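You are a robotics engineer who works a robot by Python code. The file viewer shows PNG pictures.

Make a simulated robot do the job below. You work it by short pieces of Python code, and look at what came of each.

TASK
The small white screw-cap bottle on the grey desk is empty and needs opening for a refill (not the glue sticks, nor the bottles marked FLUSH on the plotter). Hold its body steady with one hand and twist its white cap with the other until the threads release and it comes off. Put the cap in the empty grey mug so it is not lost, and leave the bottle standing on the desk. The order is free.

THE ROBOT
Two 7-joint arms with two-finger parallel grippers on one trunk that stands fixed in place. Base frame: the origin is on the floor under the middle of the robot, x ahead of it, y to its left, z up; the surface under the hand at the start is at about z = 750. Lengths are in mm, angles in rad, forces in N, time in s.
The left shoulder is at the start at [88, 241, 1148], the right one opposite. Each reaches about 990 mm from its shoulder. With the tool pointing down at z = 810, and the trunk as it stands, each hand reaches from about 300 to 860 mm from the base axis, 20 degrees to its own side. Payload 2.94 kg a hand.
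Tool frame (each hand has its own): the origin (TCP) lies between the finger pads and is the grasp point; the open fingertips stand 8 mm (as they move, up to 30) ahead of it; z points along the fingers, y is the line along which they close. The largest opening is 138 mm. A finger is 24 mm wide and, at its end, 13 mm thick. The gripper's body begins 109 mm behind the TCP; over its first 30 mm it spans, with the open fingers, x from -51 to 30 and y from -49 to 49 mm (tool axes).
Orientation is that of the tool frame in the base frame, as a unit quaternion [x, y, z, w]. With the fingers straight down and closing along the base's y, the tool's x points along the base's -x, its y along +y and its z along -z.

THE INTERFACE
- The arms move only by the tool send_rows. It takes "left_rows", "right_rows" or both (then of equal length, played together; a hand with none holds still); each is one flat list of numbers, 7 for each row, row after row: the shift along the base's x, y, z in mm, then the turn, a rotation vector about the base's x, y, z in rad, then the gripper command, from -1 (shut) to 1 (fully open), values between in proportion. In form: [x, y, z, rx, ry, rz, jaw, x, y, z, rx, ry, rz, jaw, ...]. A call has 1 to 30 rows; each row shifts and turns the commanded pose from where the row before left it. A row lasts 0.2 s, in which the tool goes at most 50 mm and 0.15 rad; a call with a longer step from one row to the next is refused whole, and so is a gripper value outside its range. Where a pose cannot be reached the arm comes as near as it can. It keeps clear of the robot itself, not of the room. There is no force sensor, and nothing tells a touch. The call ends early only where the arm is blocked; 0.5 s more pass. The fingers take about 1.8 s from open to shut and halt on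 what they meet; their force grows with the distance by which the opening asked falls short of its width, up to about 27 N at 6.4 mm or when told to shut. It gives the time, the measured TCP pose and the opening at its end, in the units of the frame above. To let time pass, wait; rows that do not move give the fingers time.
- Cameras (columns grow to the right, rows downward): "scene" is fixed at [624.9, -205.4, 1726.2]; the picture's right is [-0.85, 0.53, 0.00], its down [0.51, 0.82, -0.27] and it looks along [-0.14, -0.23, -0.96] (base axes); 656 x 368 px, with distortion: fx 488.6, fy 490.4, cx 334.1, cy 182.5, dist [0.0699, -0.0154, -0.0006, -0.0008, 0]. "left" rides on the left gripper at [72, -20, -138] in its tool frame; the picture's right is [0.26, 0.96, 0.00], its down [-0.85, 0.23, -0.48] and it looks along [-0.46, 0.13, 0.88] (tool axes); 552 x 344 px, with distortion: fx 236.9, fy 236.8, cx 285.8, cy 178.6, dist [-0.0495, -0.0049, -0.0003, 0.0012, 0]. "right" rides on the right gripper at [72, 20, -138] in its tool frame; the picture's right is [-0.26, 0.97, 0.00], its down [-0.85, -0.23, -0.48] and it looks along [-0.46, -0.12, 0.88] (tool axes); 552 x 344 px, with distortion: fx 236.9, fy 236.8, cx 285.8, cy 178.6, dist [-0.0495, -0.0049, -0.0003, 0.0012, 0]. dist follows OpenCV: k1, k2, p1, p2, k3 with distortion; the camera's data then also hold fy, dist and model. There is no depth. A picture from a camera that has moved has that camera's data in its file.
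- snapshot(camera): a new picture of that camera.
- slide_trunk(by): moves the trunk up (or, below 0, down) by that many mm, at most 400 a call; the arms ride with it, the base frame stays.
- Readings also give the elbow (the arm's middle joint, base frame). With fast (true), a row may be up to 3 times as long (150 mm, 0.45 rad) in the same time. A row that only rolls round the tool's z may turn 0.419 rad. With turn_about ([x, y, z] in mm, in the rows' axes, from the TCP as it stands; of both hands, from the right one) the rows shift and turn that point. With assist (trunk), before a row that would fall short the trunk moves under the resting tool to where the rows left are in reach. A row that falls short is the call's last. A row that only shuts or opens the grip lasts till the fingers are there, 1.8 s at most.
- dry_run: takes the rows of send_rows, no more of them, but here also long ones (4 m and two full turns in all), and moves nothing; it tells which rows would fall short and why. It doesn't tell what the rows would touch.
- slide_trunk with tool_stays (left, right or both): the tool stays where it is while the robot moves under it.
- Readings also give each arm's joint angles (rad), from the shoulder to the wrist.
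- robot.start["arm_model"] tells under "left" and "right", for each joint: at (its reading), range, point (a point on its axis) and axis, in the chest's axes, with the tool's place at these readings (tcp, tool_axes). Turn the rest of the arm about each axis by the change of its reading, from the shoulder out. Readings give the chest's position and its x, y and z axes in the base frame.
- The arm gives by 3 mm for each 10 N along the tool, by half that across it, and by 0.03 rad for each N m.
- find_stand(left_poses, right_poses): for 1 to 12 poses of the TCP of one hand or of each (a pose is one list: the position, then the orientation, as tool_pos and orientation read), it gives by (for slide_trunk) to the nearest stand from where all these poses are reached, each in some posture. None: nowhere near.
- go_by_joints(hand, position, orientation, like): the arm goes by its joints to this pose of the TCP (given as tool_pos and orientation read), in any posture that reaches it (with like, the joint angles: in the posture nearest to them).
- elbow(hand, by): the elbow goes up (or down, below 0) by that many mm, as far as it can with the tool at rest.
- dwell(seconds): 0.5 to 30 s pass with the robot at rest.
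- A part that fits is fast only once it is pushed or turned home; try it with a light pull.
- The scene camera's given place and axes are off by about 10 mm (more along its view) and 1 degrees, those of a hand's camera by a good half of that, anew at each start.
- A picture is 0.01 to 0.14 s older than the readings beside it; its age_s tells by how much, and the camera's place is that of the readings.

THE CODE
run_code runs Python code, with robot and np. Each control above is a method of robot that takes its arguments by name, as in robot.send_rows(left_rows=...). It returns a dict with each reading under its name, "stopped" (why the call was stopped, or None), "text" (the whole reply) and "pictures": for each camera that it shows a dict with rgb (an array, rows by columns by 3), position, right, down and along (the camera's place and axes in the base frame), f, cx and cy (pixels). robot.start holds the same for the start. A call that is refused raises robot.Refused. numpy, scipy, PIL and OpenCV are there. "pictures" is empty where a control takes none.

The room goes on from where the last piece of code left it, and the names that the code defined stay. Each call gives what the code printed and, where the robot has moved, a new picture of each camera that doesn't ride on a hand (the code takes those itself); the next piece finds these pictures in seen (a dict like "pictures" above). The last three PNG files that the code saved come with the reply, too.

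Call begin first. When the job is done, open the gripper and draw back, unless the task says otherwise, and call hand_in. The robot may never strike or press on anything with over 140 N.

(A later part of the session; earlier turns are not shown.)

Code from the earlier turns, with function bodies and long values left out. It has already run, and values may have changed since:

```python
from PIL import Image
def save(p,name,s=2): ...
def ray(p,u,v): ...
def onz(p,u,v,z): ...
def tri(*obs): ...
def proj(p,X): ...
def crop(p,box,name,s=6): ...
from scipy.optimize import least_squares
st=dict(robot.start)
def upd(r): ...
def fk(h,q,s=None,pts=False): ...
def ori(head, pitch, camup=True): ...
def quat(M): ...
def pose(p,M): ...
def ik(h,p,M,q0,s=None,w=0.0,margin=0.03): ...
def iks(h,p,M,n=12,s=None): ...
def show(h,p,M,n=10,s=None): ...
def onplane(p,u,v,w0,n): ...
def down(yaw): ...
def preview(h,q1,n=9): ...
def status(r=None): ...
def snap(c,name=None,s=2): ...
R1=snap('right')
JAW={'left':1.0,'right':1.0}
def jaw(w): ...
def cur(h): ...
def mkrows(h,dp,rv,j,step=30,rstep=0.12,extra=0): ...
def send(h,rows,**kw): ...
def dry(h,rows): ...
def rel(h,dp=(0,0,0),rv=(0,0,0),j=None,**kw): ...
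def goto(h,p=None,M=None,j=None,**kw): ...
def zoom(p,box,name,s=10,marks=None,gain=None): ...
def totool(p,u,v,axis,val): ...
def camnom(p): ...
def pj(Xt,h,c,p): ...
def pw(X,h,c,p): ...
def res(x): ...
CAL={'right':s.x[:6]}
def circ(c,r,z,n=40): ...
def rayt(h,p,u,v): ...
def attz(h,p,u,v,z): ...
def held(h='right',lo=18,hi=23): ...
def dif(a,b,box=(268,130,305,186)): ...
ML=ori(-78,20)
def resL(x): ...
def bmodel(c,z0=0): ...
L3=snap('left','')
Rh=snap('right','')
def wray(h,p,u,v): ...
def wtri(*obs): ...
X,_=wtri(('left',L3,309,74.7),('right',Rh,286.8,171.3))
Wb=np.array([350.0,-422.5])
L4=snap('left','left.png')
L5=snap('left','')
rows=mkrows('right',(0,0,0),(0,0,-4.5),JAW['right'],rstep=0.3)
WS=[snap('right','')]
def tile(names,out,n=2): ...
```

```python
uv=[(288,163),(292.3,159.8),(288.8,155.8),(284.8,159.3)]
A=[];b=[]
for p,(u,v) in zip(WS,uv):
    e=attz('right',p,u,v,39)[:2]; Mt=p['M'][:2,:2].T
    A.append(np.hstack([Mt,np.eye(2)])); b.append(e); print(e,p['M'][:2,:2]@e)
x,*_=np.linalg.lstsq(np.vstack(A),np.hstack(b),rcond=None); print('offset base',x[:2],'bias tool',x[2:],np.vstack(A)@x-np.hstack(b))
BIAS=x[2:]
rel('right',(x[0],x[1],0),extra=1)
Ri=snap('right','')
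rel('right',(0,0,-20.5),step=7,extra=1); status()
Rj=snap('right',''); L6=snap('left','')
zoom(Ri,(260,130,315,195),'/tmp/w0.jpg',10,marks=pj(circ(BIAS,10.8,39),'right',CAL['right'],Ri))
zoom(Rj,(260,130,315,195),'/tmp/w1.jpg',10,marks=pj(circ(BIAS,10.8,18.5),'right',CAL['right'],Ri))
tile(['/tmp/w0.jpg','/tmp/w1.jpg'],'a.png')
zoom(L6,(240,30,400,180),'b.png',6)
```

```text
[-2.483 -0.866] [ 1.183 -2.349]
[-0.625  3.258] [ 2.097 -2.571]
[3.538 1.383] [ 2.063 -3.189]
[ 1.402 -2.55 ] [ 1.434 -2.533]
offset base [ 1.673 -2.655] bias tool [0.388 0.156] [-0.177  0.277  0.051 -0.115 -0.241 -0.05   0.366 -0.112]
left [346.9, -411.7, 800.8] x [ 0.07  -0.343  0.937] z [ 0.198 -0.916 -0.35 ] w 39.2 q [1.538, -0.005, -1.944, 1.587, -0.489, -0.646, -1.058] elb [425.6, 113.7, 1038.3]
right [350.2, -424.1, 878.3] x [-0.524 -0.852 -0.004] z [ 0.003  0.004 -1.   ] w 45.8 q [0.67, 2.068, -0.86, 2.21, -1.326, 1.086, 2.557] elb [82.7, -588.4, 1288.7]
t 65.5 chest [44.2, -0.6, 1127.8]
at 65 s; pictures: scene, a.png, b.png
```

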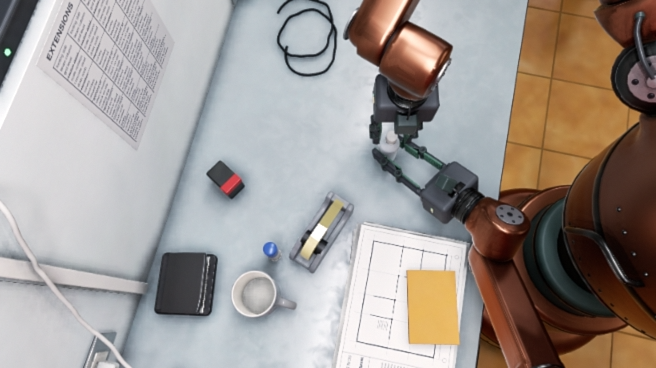

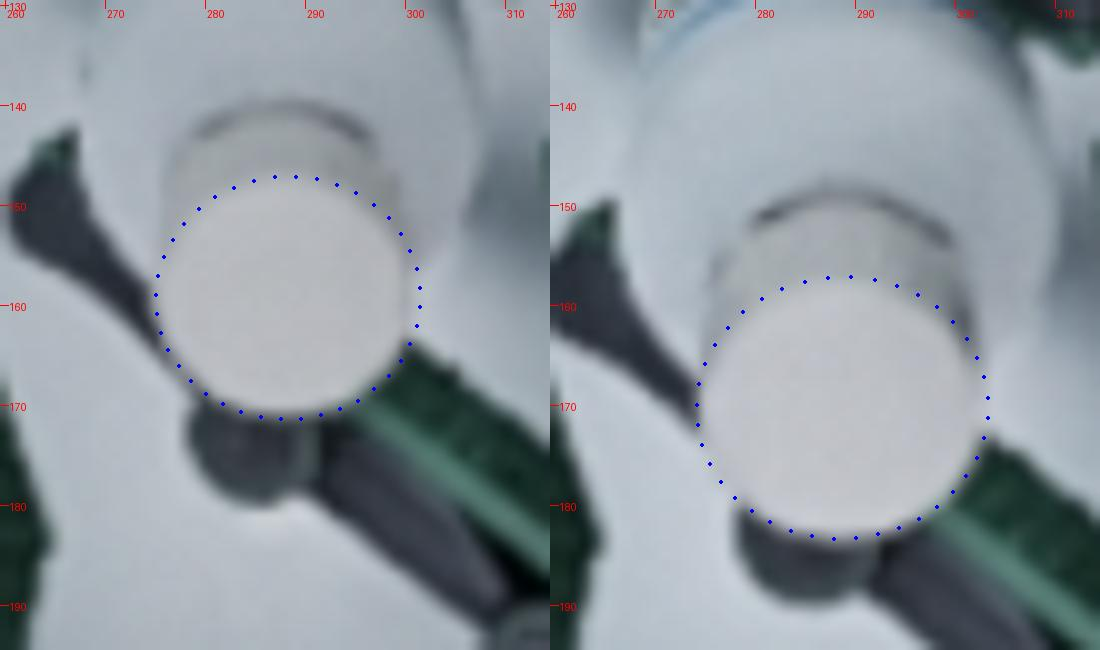

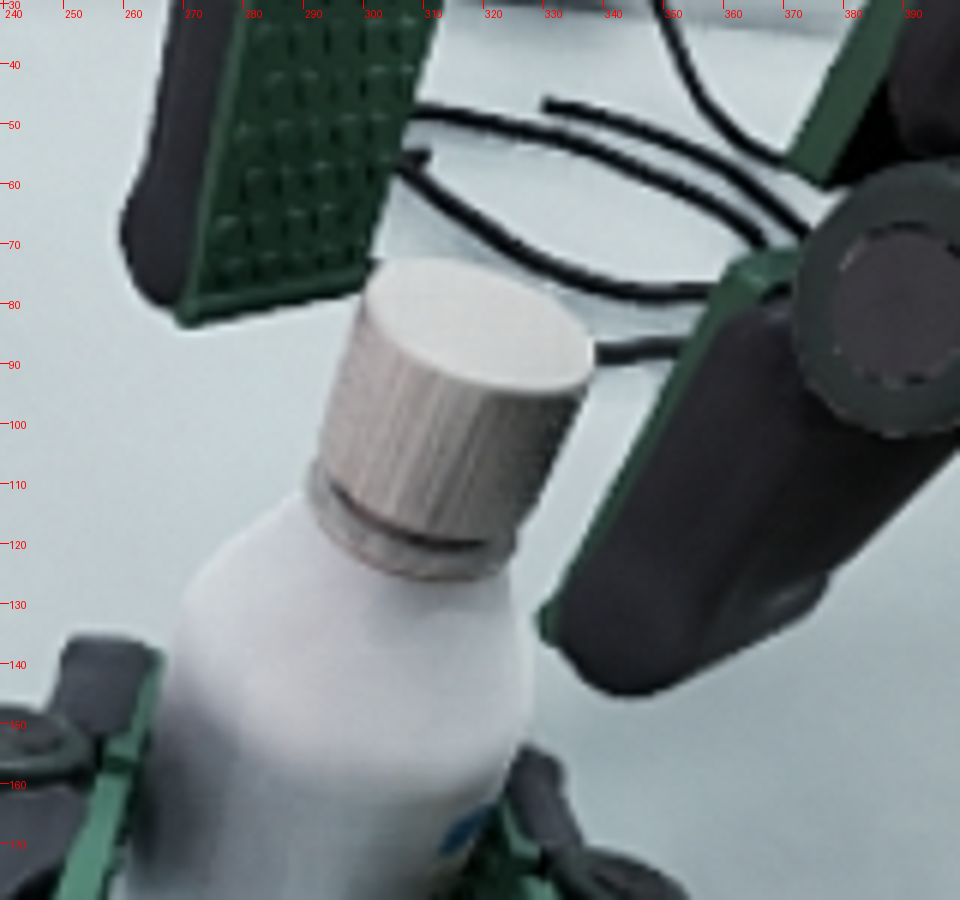

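```python
r=rel('right',j=-1,extra=3); status()
Rk=snap('right',''); L7=snap('left','')
r=rel('right',(0,0,0.3),(0,0,0.8),rstep=0.1); status()
Rl=snap('right',''); L8=snap('left','')
def pair(a,b,box,out,s=5):
    zoom(a,box,'/tmp/w0.jpg',s);zoom(b,box,'/tmp/w1.jpg',s);tile(['/tmp/w0.jpg','/tmp/w1.jpg'],out)
pair(L7,L8,(240,40,380,230),'a.png',5)
pair(Rk,Rl,(245,105,335,200),'b.png',7)
```

```text
left [347.3, -411.0, 799.7] x [ 0.071 -0.344  0.936] z [ 0.194 -0.916 -0.351] w 39.2 q [1.536, -0.003, -1.944, 1.588, -0.492, -0.648, -1.058] elb [423.2, 115.6, 1036.3]
right [350.2, -423.9, 877.9] x [-0.52  -0.854 -0.004] z [-0.     0.004 -1.   ] w 21.2 q [0.668, 2.065, -0.859, 2.208, -1.326, 1.089, 2.559] elb [82.2, -587.6, 1287.8]
t 67.0 chest [44.3, -0.7, 1127.8]
left [347.4, -411.4, 799.5] x [ 0.07  -0.343  0.937] z [ 0.198 -0.916 -0.35 ] w 39.2 q [1.536, -0.005, -1.944, 1.588, -0.49, -0.649, -1.058] elb [423.5, 116.3, 1038.0]
right [351.2, -425.6, 878.3] x [ 0.246 -0.969 -0.006] z [-0.001  0.006 -1.   ] w 21.2 q [0.679, 2.063, -0.867, 2.204, -1.325, 1.094, 1.756] elb [83.4, -590.0, 1286.0]
t 69.1 chest [44.4, -0.9, 1127.8]
at 69 s; pictures: scene, a.png, b.png
```

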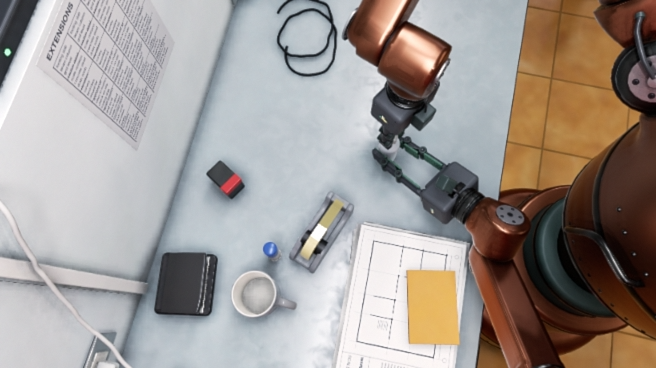

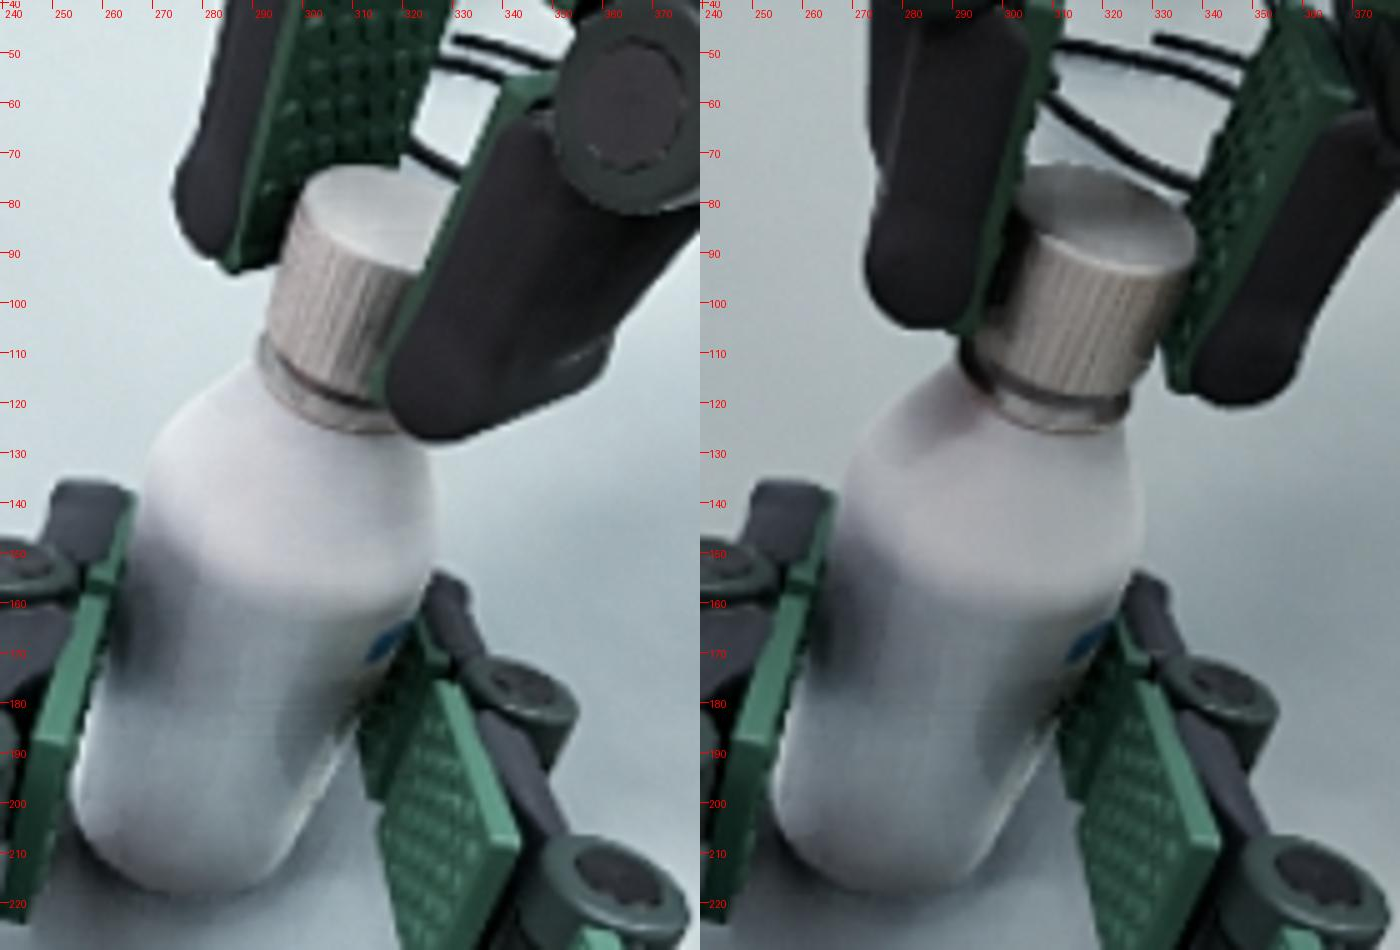

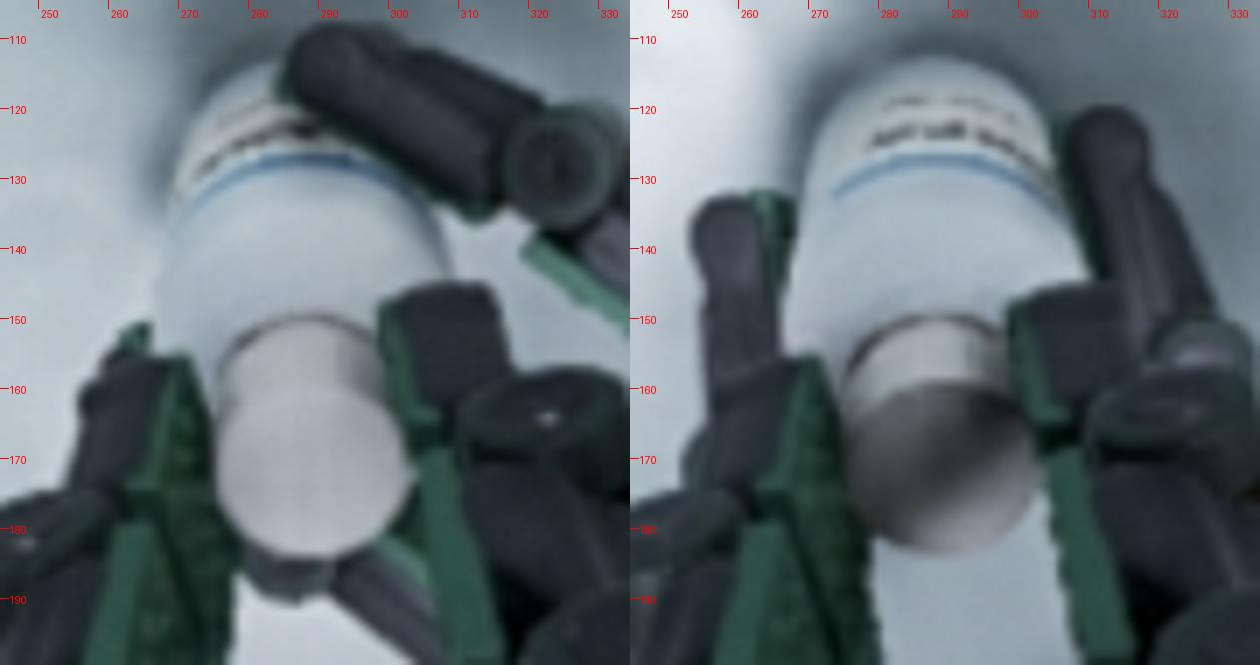

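```python
LS=[L8]
for i in range(3):
    r=rel('right',(0,0,0.65),(0,0,1.45),rstep=0.15); print(r['right_tool_pos'],r['right_grip_width'],r['right_joint angles'],r['left_tool_pos'],r['left_grip_width'])
    LS.append(snap('left',''))
    if r['stopped'] or not held(): break
for i,p in enumerate(LS): zoom(p,(255,45,375,185),f'/tmp/w{i}.jpg',5)
tile([f'/tmp/w{i}.jpg' for i in range(len(LS))],'a.png')
```

```text
[351.4, -424.5, 880.4] 21.2 [0.75, 2.049, -0.925, 2.204, -1.335, 1.119, 0.312] [346.8, -411.4, 799.6] 39.2
[350.4, -425.2, 880.5] 21.2 [0.759, 2.047, -0.93, 2.204, -1.335, 1.124, -1.14] [346.5, -411.1, 800.2] 39.2
[349.7, -425.4, 881.9] 21.2 [0.85, 2.044, -1.018, 2.21, -1.351, 1.131, -2.581] [346.6, -410.9, 800.2] 39.2
at 77 s; pictures: scene, a.png
```

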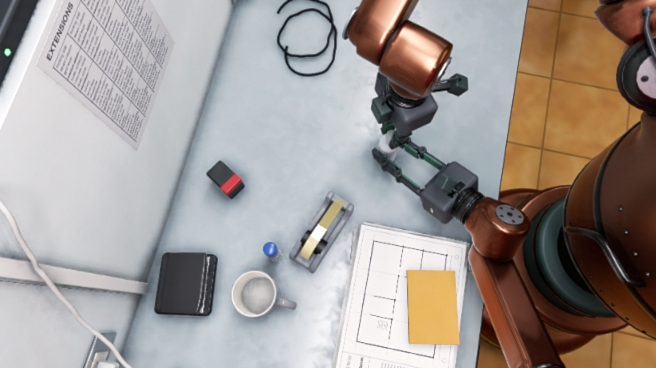

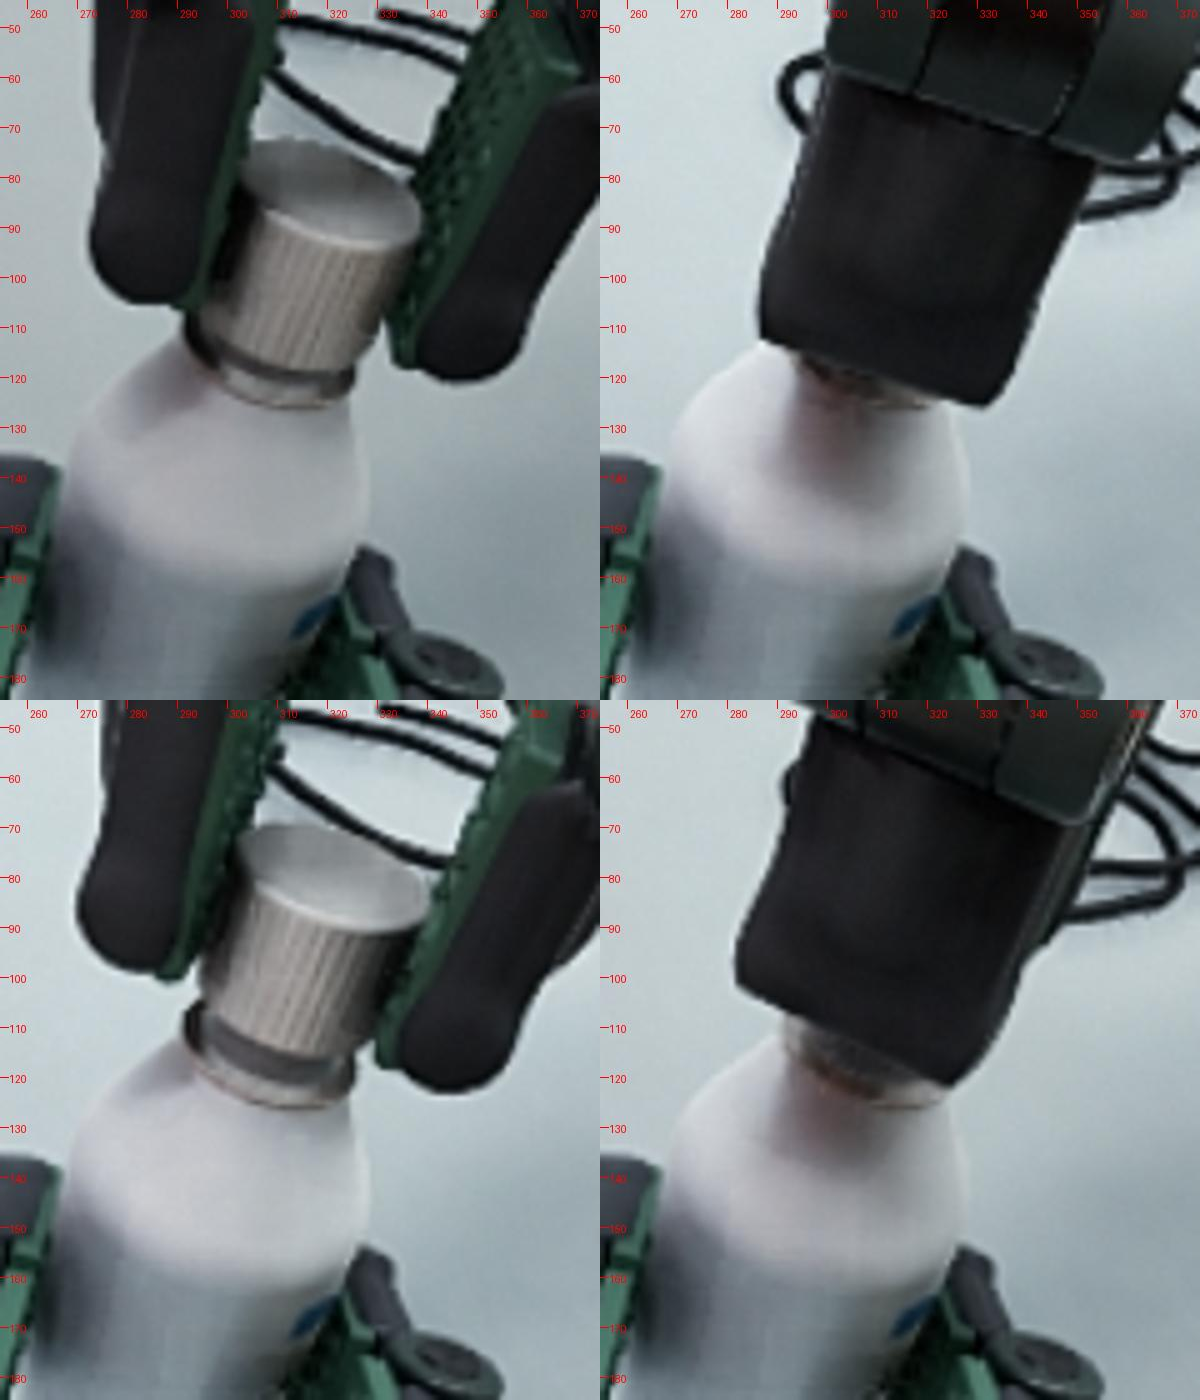

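```python
rel('right',j=jaw(42)); print(st['right_grip_width'])
L9=snap('left','')
r=rel('right',(0,0,0),(0,0,-5.15),rstep=0.3); status()
L10=snap('left',''); Rm_=snap('right','')
pair(L9,L10,(255,45,375,185),'a.png',5)
zoom(Rm_,(260,130,315,195),'b.png',10,marks=pj(circ(BIAS,10.8,18.5),'right',CAL['right'],Ri))
```

```text
41.5
left [346.9, -411.2, 800.1] x [ 0.069 -0.344  0.936] z [ 0.197 -0.916 -0.351] w 39.2 q [1.531, -0.005, -1.946, 1.583, -0.496, -0.644, -1.056] elb [423.6, 116.4, 1039.7]
right [351.5, -424.9, 881.1] x [-0.521 -0.853 -0.006] z [ 0.008  0.002 -1.   ] w 41.5 q [0.644, 2.07, -0.833, 2.21, -1.325, 1.082, 2.56] elb [85.5, -583.2, 1292.7]
t 81.5 chest [43.4, 0.3, 1130.3]
at 81 s; pictures: scene, a.png, b.png
```

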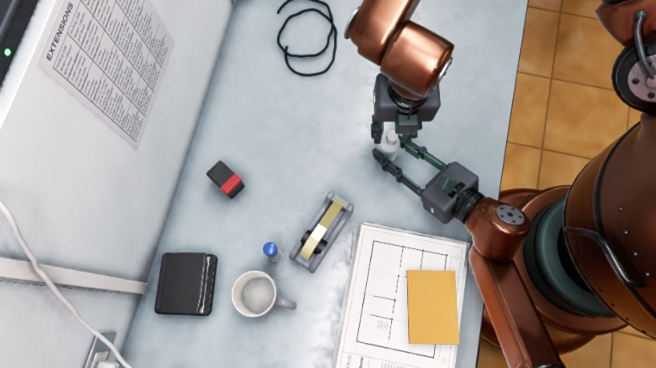

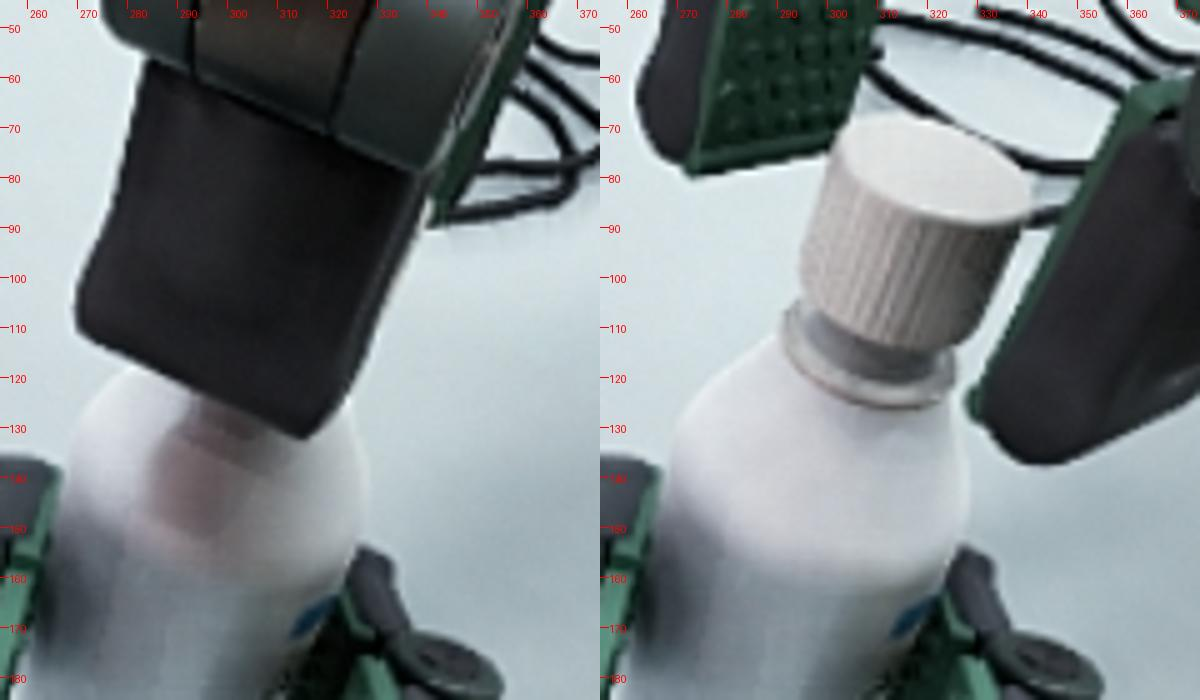

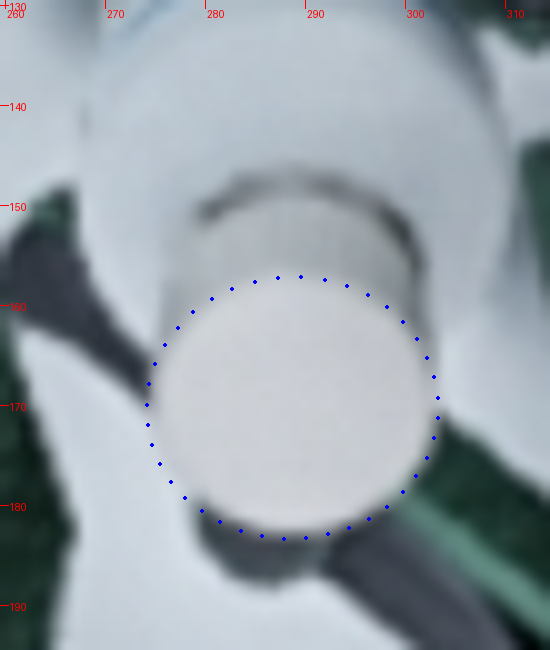

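```python
r=rel('right',j=-1,extra=3); print(st['right_grip_width'])
LS=[]
for a in [0.9,1.5,1.5,1.2]:
    r=rel('right',(0,0,0.67*a),(0,0,a),rstep=0.15); print(r['right_tool_pos'],r['right_grip_width'],r['right_joint angles'],r['left_tool_pos'],r['left_grip_width'])
    LS.append(snap('left',''))
    if r['stopped'] or not held(): break
for i,p in enumerate(LS): zoom(p,(255,45,375,185),f'/tmp/w{i}.jpg',5)
tile([f'/tmp/w{i}.jpg' for i in range(len(LS))],'a.png')
```

```text
21.4
[350.3, -424.9, 882.4] 21.4 [0.728, 2.068, -0.908, 2.211, -1.326, 1.096, 1.653] [347.2, -410.9, 799.8] 39.2
[350.6, -423.8, 883.4] 21.4 [0.744, 2.056, -0.913, 2.204, -1.325, 1.119, 0.159] [347.4, -411.0, 799.7] 39.2
[350.9, -424.7, 884.1] 21.4 [0.757, 2.056, -0.92, 2.208, -1.332, 1.127, -1.333] [347.2, -410.9, 798.9] 39.2
[349.2, -424.6, 884.0] 21.4 [0.831, 2.049, -0.99, 2.211, -1.342, 1.136, -2.525] [347.3, -410.9, 798.9] 39.2
at 92 s; pictures: scene, a.png
```

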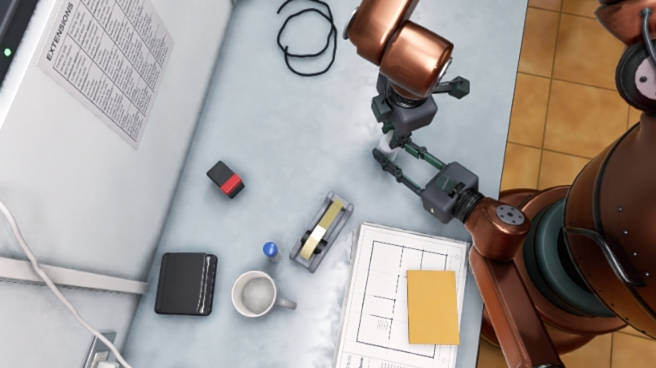

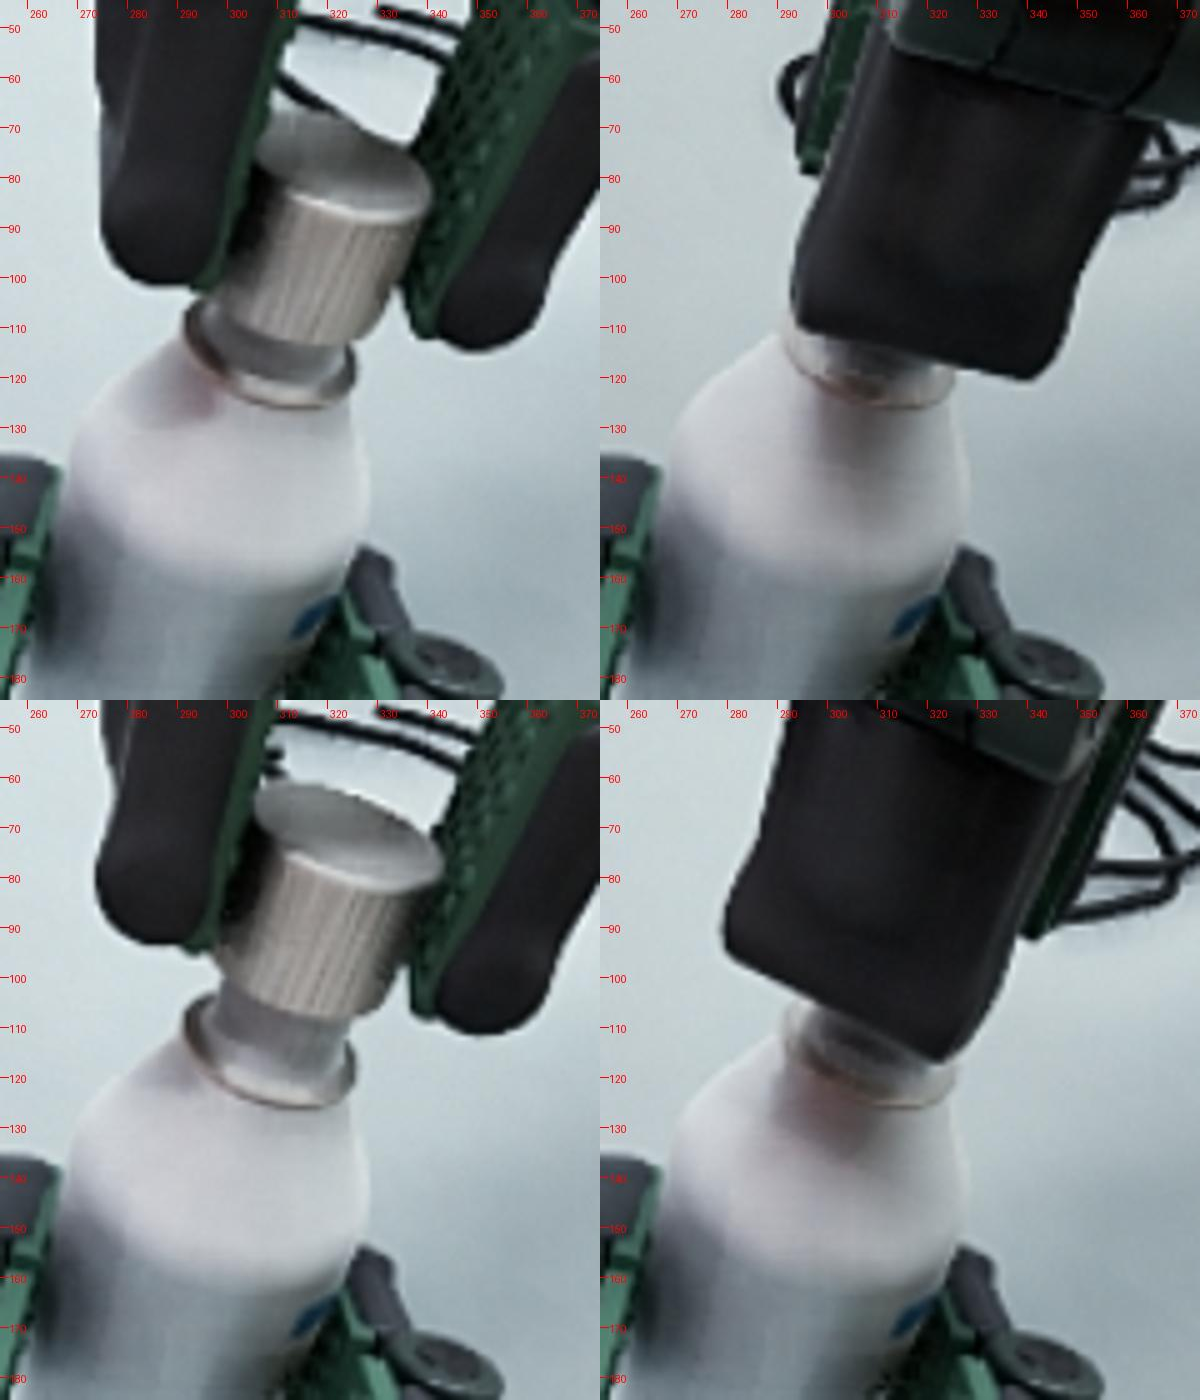

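```python
La=snap('left','');Rn=snap('right','')
r=rel('right',(0,0,2.5),step=1,extra=1); status()
Lb=snap('left','');Ro=snap('right','')
pair(La,Lb,(240,40,380,230),'a.png',5)
pair(Rn,Ro,(245,105,335,200),'b.png',7)
```

```text
left [347.2, -410.8, 798.9] x [ 0.069 -0.342  0.937] z [ 0.199 -0.916 -0.349] w 39.2 q [1.532, -0.005, -1.946, 1.585, -0.494, -0.646, -1.058] elb [427.0, 116.0, 1039.6]
right [349.0, -424.3, 886.7] x [-0.986  0.169  0.002] z [-0.002 -0.004 -1.   ] w 21.4 q [0.833, 2.056, -0.988, 2.211, -1.335, 1.14, -2.529] elb [76.2, -592.0, 1284.3]
t 92.4 chest [43.7, -0.6, 1130.4]
at 92 s; pictures: scene, a.png, b.png
```

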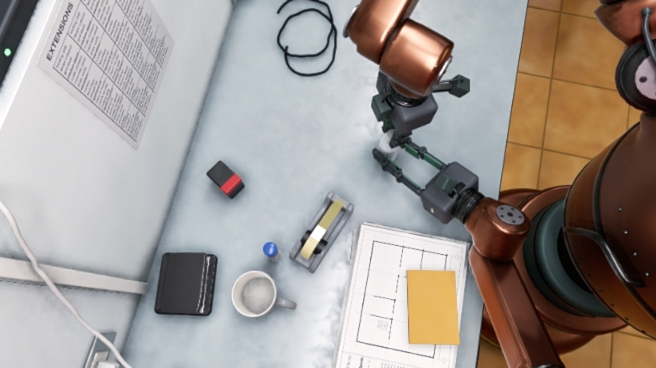

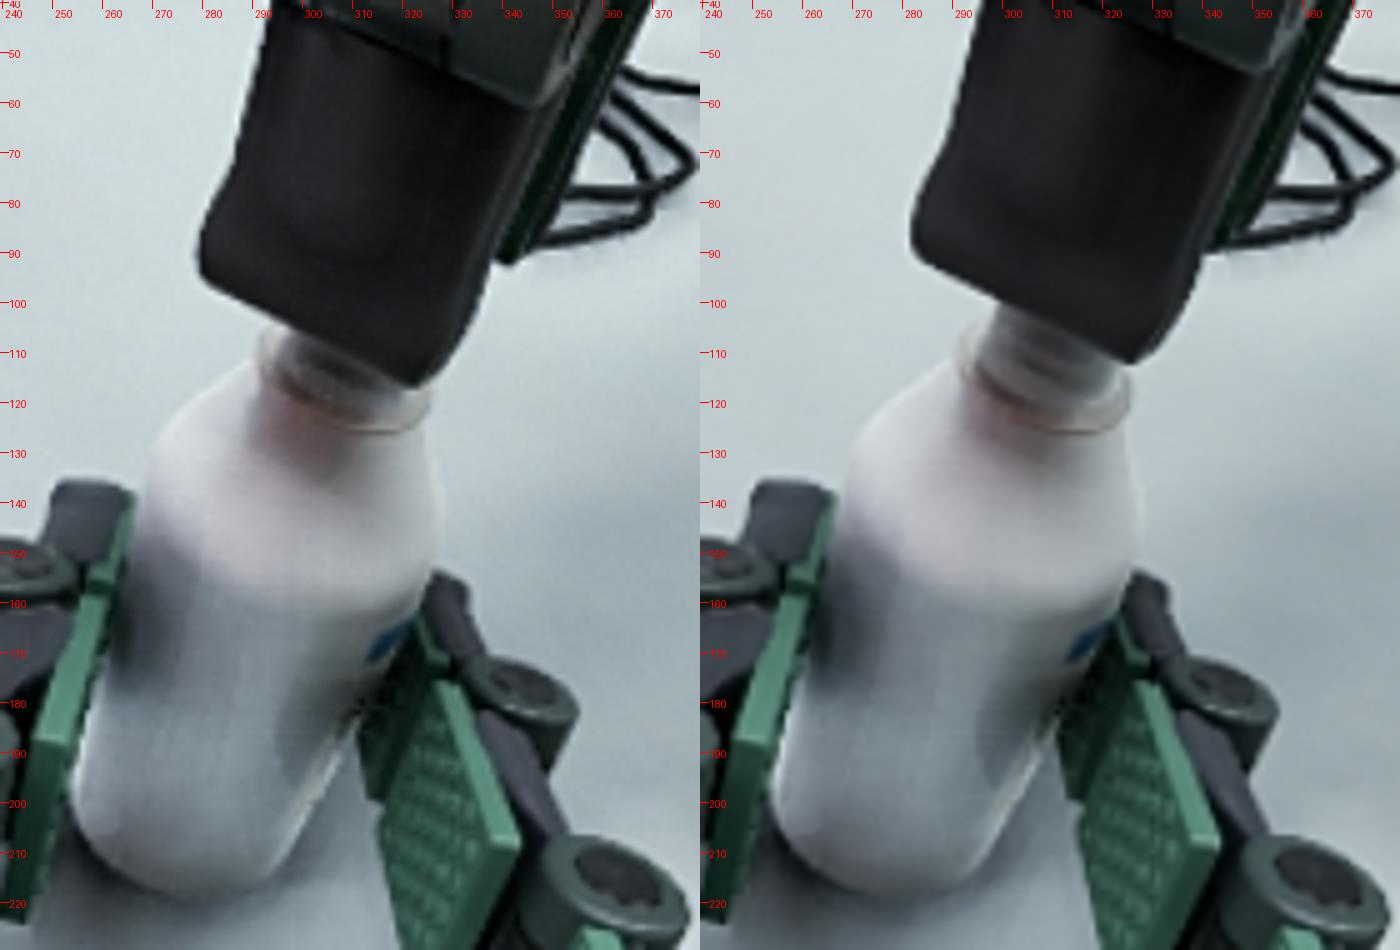

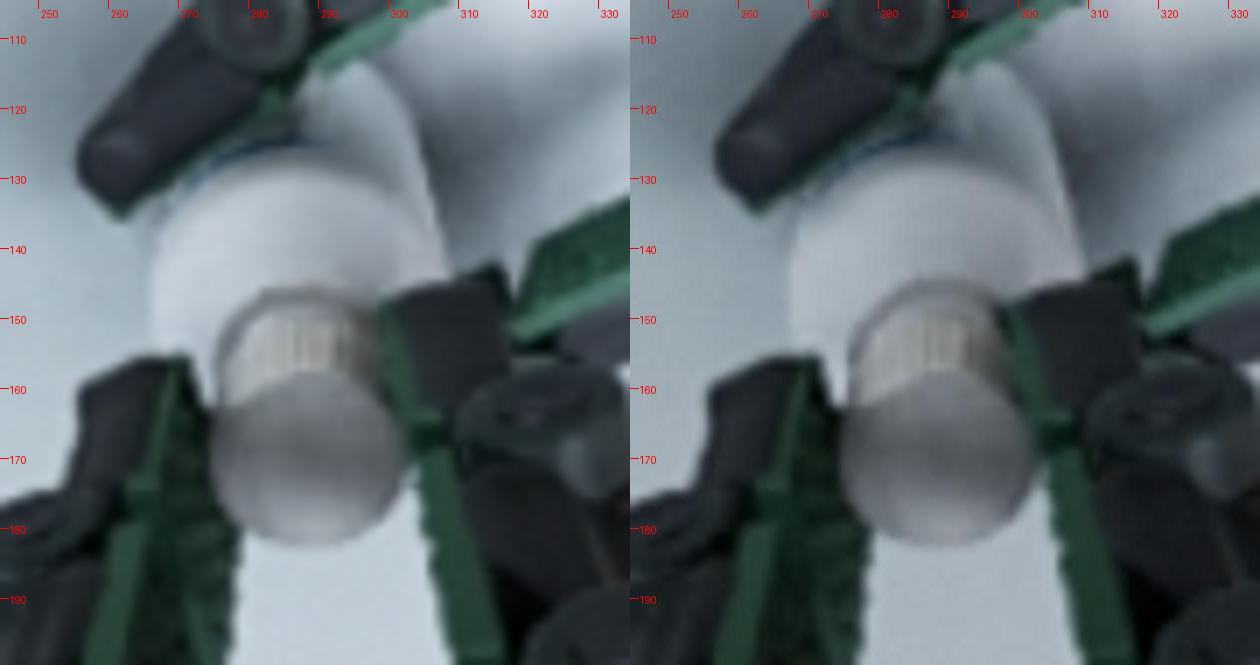

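```python
r=rel('right',(0,0,5),step=1.5); print(r['right_tool_pos'],r['right_grip_width'],r['left_tool_pos'])
if abs(r['left_tool_pos'][2]-799)<1.5 and held():
    r=rel('right',(0,0,18),step=4)
    r=rel('right',(0,0,0),(0,0,-0.9),rstep=0.15)
status()
Lc=snap('left','left.png');Rp=snap('right','')
zoom(Rp,(235,95,345,200),'b.png',7)
```

```text
[349.7, -424.9, 893.2] 21.4 [347.2, -410.9, 798.9]
left [347.3, -410.8, 799.0] x [ 0.071 -0.344  0.936] z [ 0.198 -0.915 -0.351] w 39.2 q [1.538, -0.003, -1.944, 1.588, -0.489, -0.648, -1.059] elb [424.4, 114.3, 1040.2]
right [350.5, -424.4, 911.0] x [-0.482  0.876 -0.   ] z [-0.004 -0.002 -1.   ] w 21.4 q [0.845, 2.093, -0.948, 2.21, -1.278, 1.178, -1.66] elb [67.2, -588.0, 1292.0]
t 96.7 chest [44.4, -1.4, 1128.3]
at 97 s; pictures: scene, left.png, b.png
```

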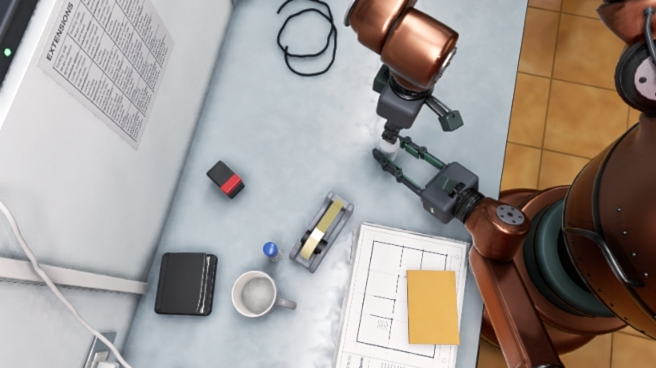

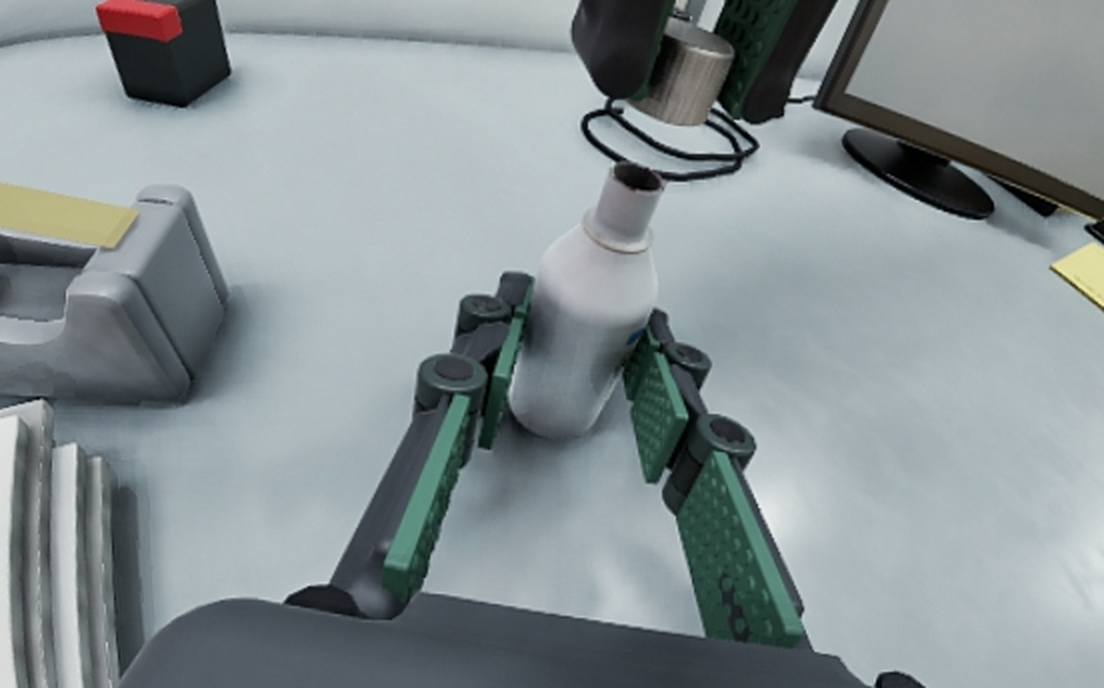

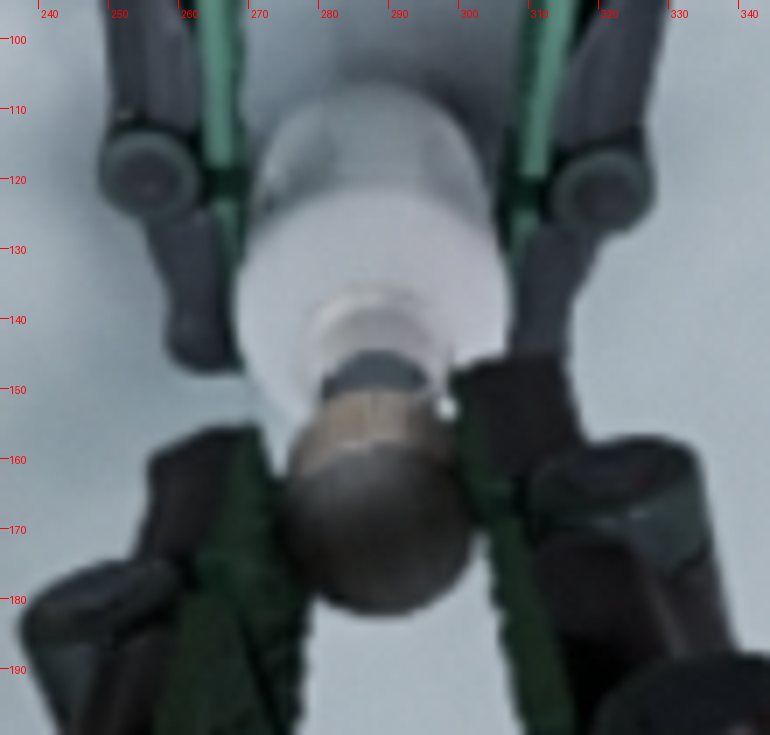

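```python
goto('right',(375,-440,950),down(136),step=15)
rows=mkrows('right',np.array((721,-317,950))-cur('right')[0],(0,0,0),-1,step=25); print(dry('right',rows))
goto('right',(600,-330,950),down(136),step=20); status()
M1=snap('right','m1.png')
goto('right',(690,-290,945),down(136),step=20); status()
M2=snap('right','m2.png')
```

```text
every row is in reach
left [347.3, -410.9, 798.9] x [ 0.069 -0.344  0.936] z [ 0.197 -0.916 -0.351] w 39.2 q [1.539, -0.003, -1.944, 1.59, -0.487, -0.649, -1.059] elb [427.2, 113.4, 1035.7]
right [600.2, -329.5, 950.5] x [-0.721  0.693 -0.002] z [ 0.002 -0.001 -1.   ] w 21.4 q [1.283, 1.241, -0.887, 1.506, -1.574, 1.749, -1.831] elb [325.0, -536.0, 1146.9]
t 101.2 chest [44.9, -1.7, 1128.1]
left [347.2, -411.0, 798.9] x [ 0.071 -0.344  0.936] z [ 0.198 -0.915 -0.351] w 39.2 q [1.539, -0.003, -1.944, 1.59, -0.487, -0.649, -1.059] elb [427.2, 113.4, 1035.7]
right [690.9, -291.4, 943.7] x [-0.719  0.695  0.   ] z [ 0.  0. -1.] w 21.4 q [1.422, 0.991, -0.958, 1.134, -1.676, 1.756, -1.95] elb [395.6, -460.2, 1139.6]
t 102.7 chest [44.8, -1.8, 1128.1]
at 103 s; pictures: scene, m1.png, m2.png
```

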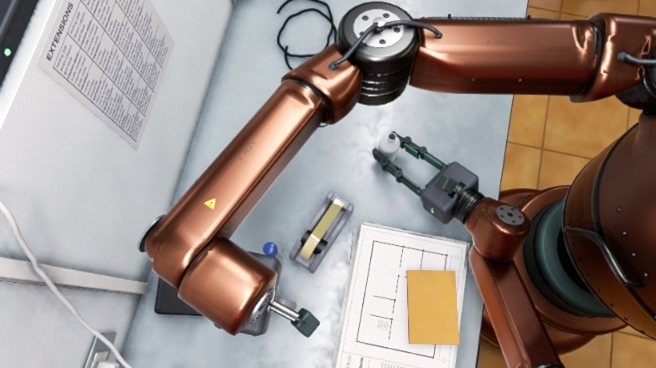

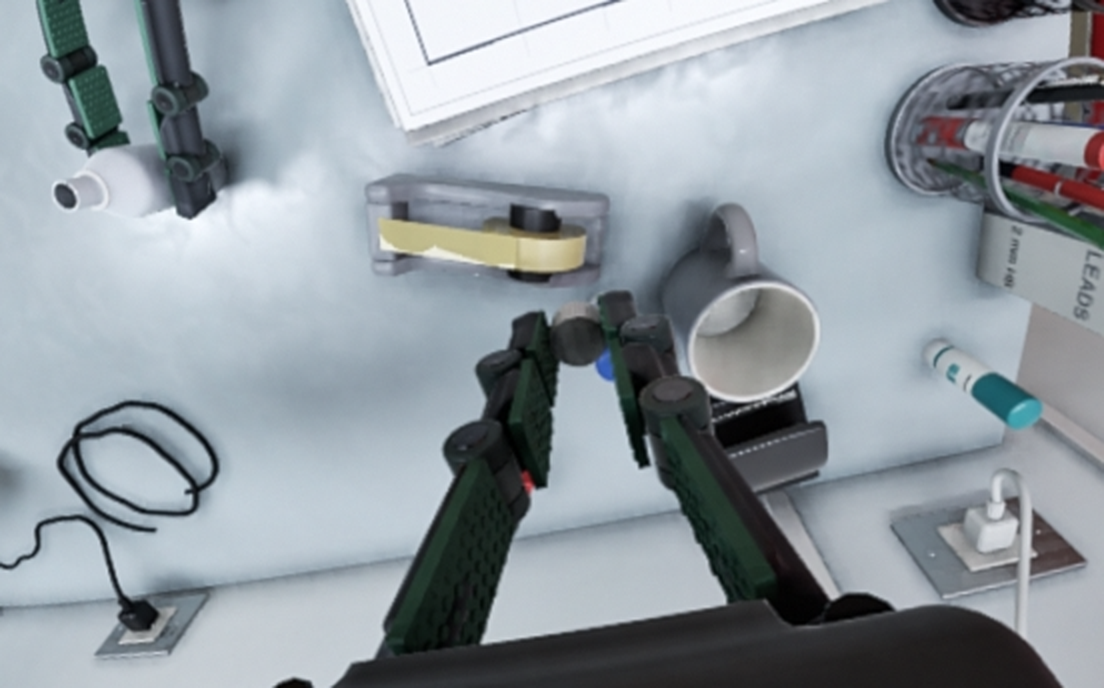

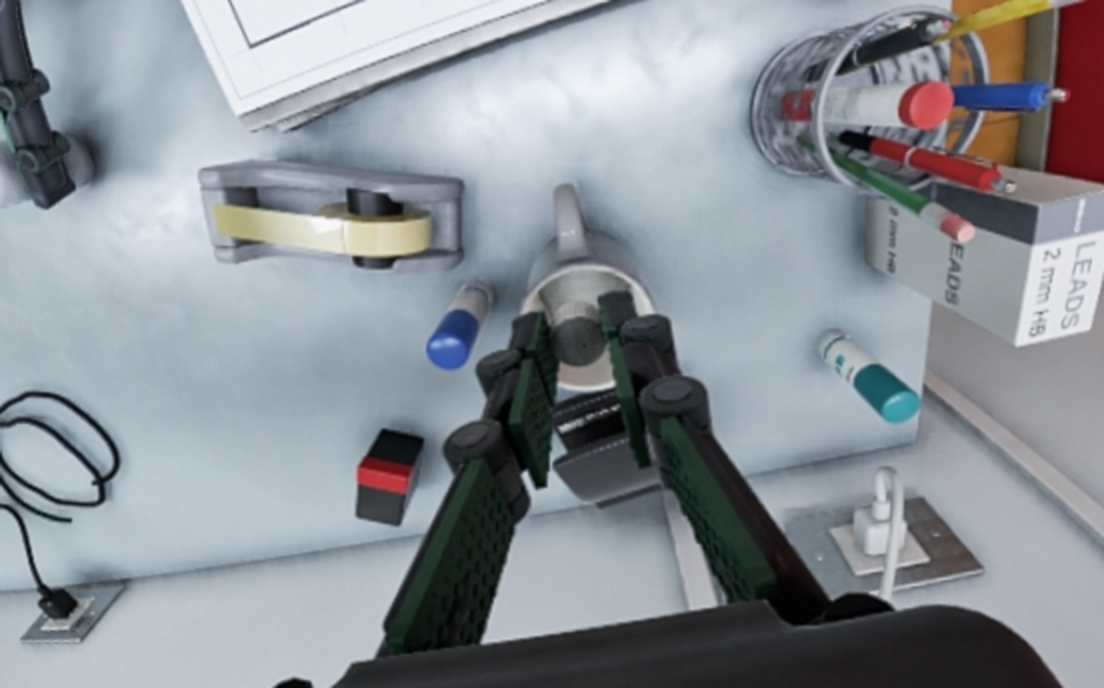

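```python
obs=[(M1,[(688,350),(820,328),(760,277),(745,402)]),(M2,[(585,261),(522,312),(654,312),(585,391)]),(R1,[(999,240),(1040,282),(1070,153)])]
def rres(x):
    o=[]
    for p,uvs in obs:
        for u,v in uvs:
            oo,d=wray('right',p,u/2-.25,v/2-.25); X=oo+d*(x[2]-oo[2])/d[2]; o.append(np.hypot(*(X[:2]-x[:2]))-x[3])
    return o
sm=least_squares(rres,[721,-317,845,42]);print(sm.x,np.round(sm.fun,1)); MUG=sm.x
mm=np.vstack([circ(MUG,MUG[3],MUG[2]),circ(MUG,MUG[3]-4,MUG[2]),circ(MUG,MUG[3]-6,760)])
zoom(M1,(320,95,420,210),'a.png',8,marks=pw(mm,'right',CAL['right'],M1))
zoom(M2,(220,95,370,250),'b.png',6,marks=pw(mm,'right',CAL['right'],M2))
# knuckle outlines in own camera
for uv,x in [((237.5,184),13),((335,162),13),((222,224),15),((353.5,197),15),((256,160),12),((315,146),12)]:
    o,d=rayt('right',M2,*uv); print(o+d*(x-o[0])/d[0])
```

```text
[ 713.933 -315.14   841.483   39.739] [-1.9  0.3  2.2  0.7 -1.2 -1.7 -2.5  1.6  0.7 -0.3  2.1]
[ 13.    -30.415  -9.154]
[ 13.     31.247 -11.175]
[ 15.    -29.682 -51.33 ]
[ 15.     31.738 -52.892]
[ 12.    -22.356  25.968]
[12.    23.103 24.343]
at 103 s; pictures: a.png, b.png
```

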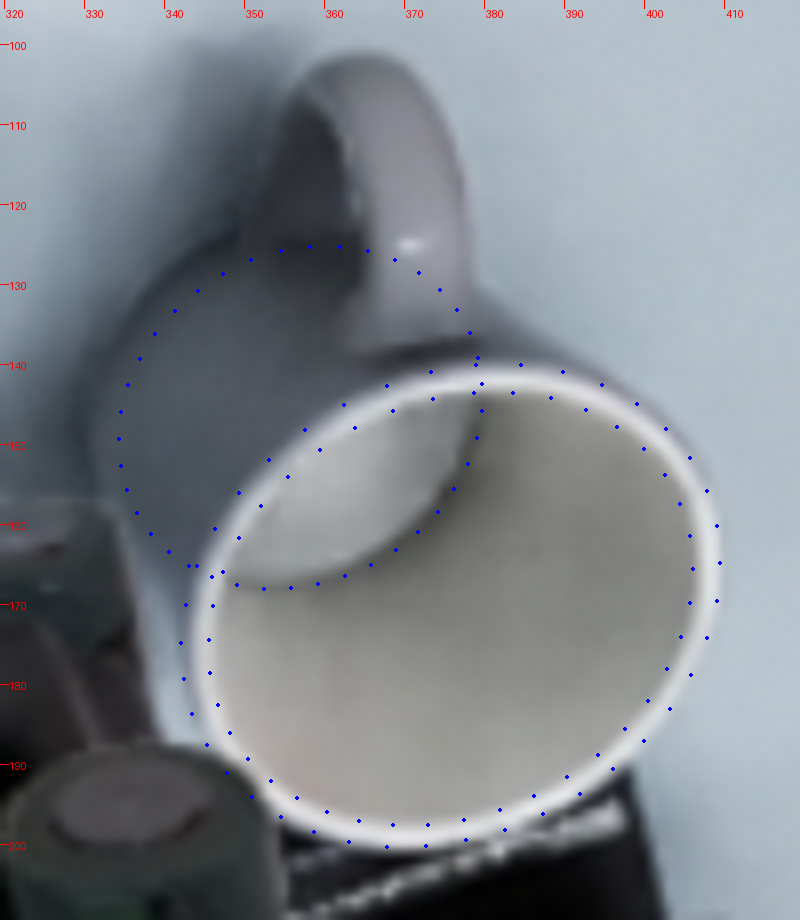

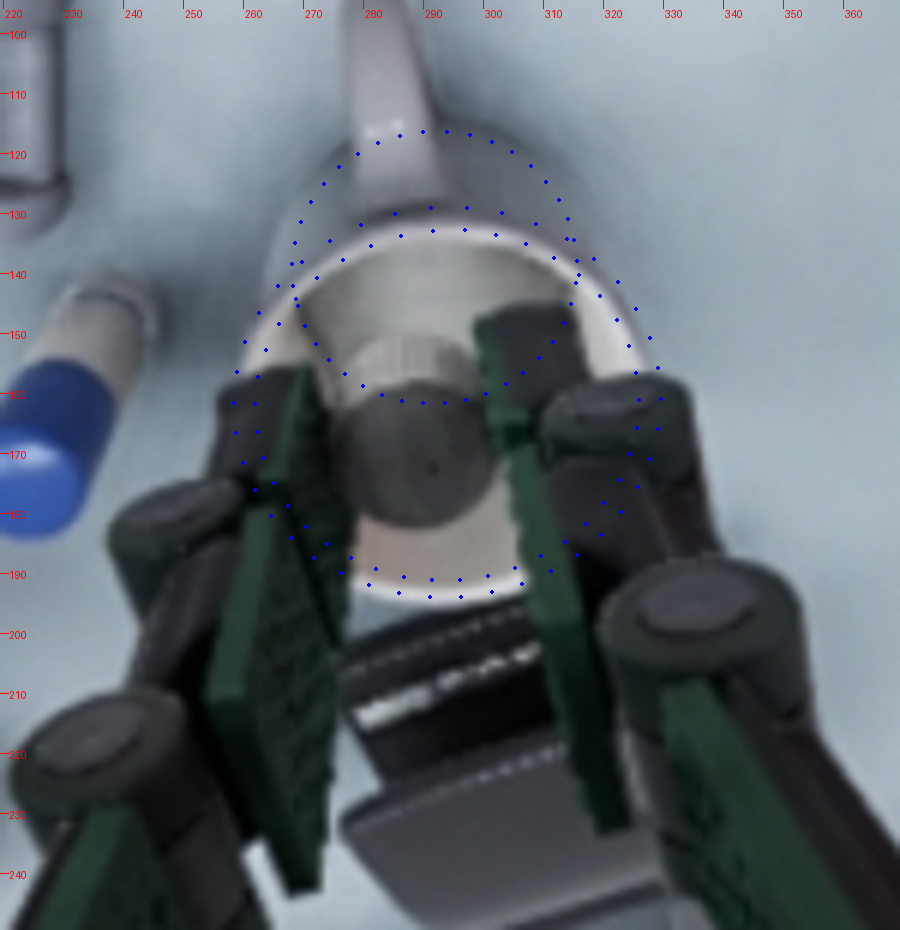

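```python
MC=np.array([714.8,-315.8])
goto('right',np.r_[MC,915],down(136),step=12)
goto('right',np.r_[MC,885],down(136),step=10,extra=1); status()
M3=snap('right','')
mm=np.vstack([circ(MC,39.5,843),circ(MC,35.5,843)])
zoom(M3,(220,85,370,250),'a.png',6,marks=pw(mm,'right',CAL['right'],M3))
```

```text
left [347.5, -410.8, 798.9] x [ 0.07  -0.343  0.937] z [ 0.196 -0.916 -0.35 ] w 39.2 q [1.539, -0.003, -1.944, 1.59, -0.487, -0.649, -1.059] elb [427.2, 113.4, 1035.7]
right [714.2, -315.5, 886.7] x [-0.719  0.695  0.002] z [-0.002  0.001 -1.   ] w 21.4 q [1.367, 0.953, -0.984, 1.011, -1.71, 1.662, -2.054] elb [398.5, -455.3, 1117.9]
t 105.0 chest [45.1, -1.6, 1128.1]
at 105 s; pictures: scene, a.png
```

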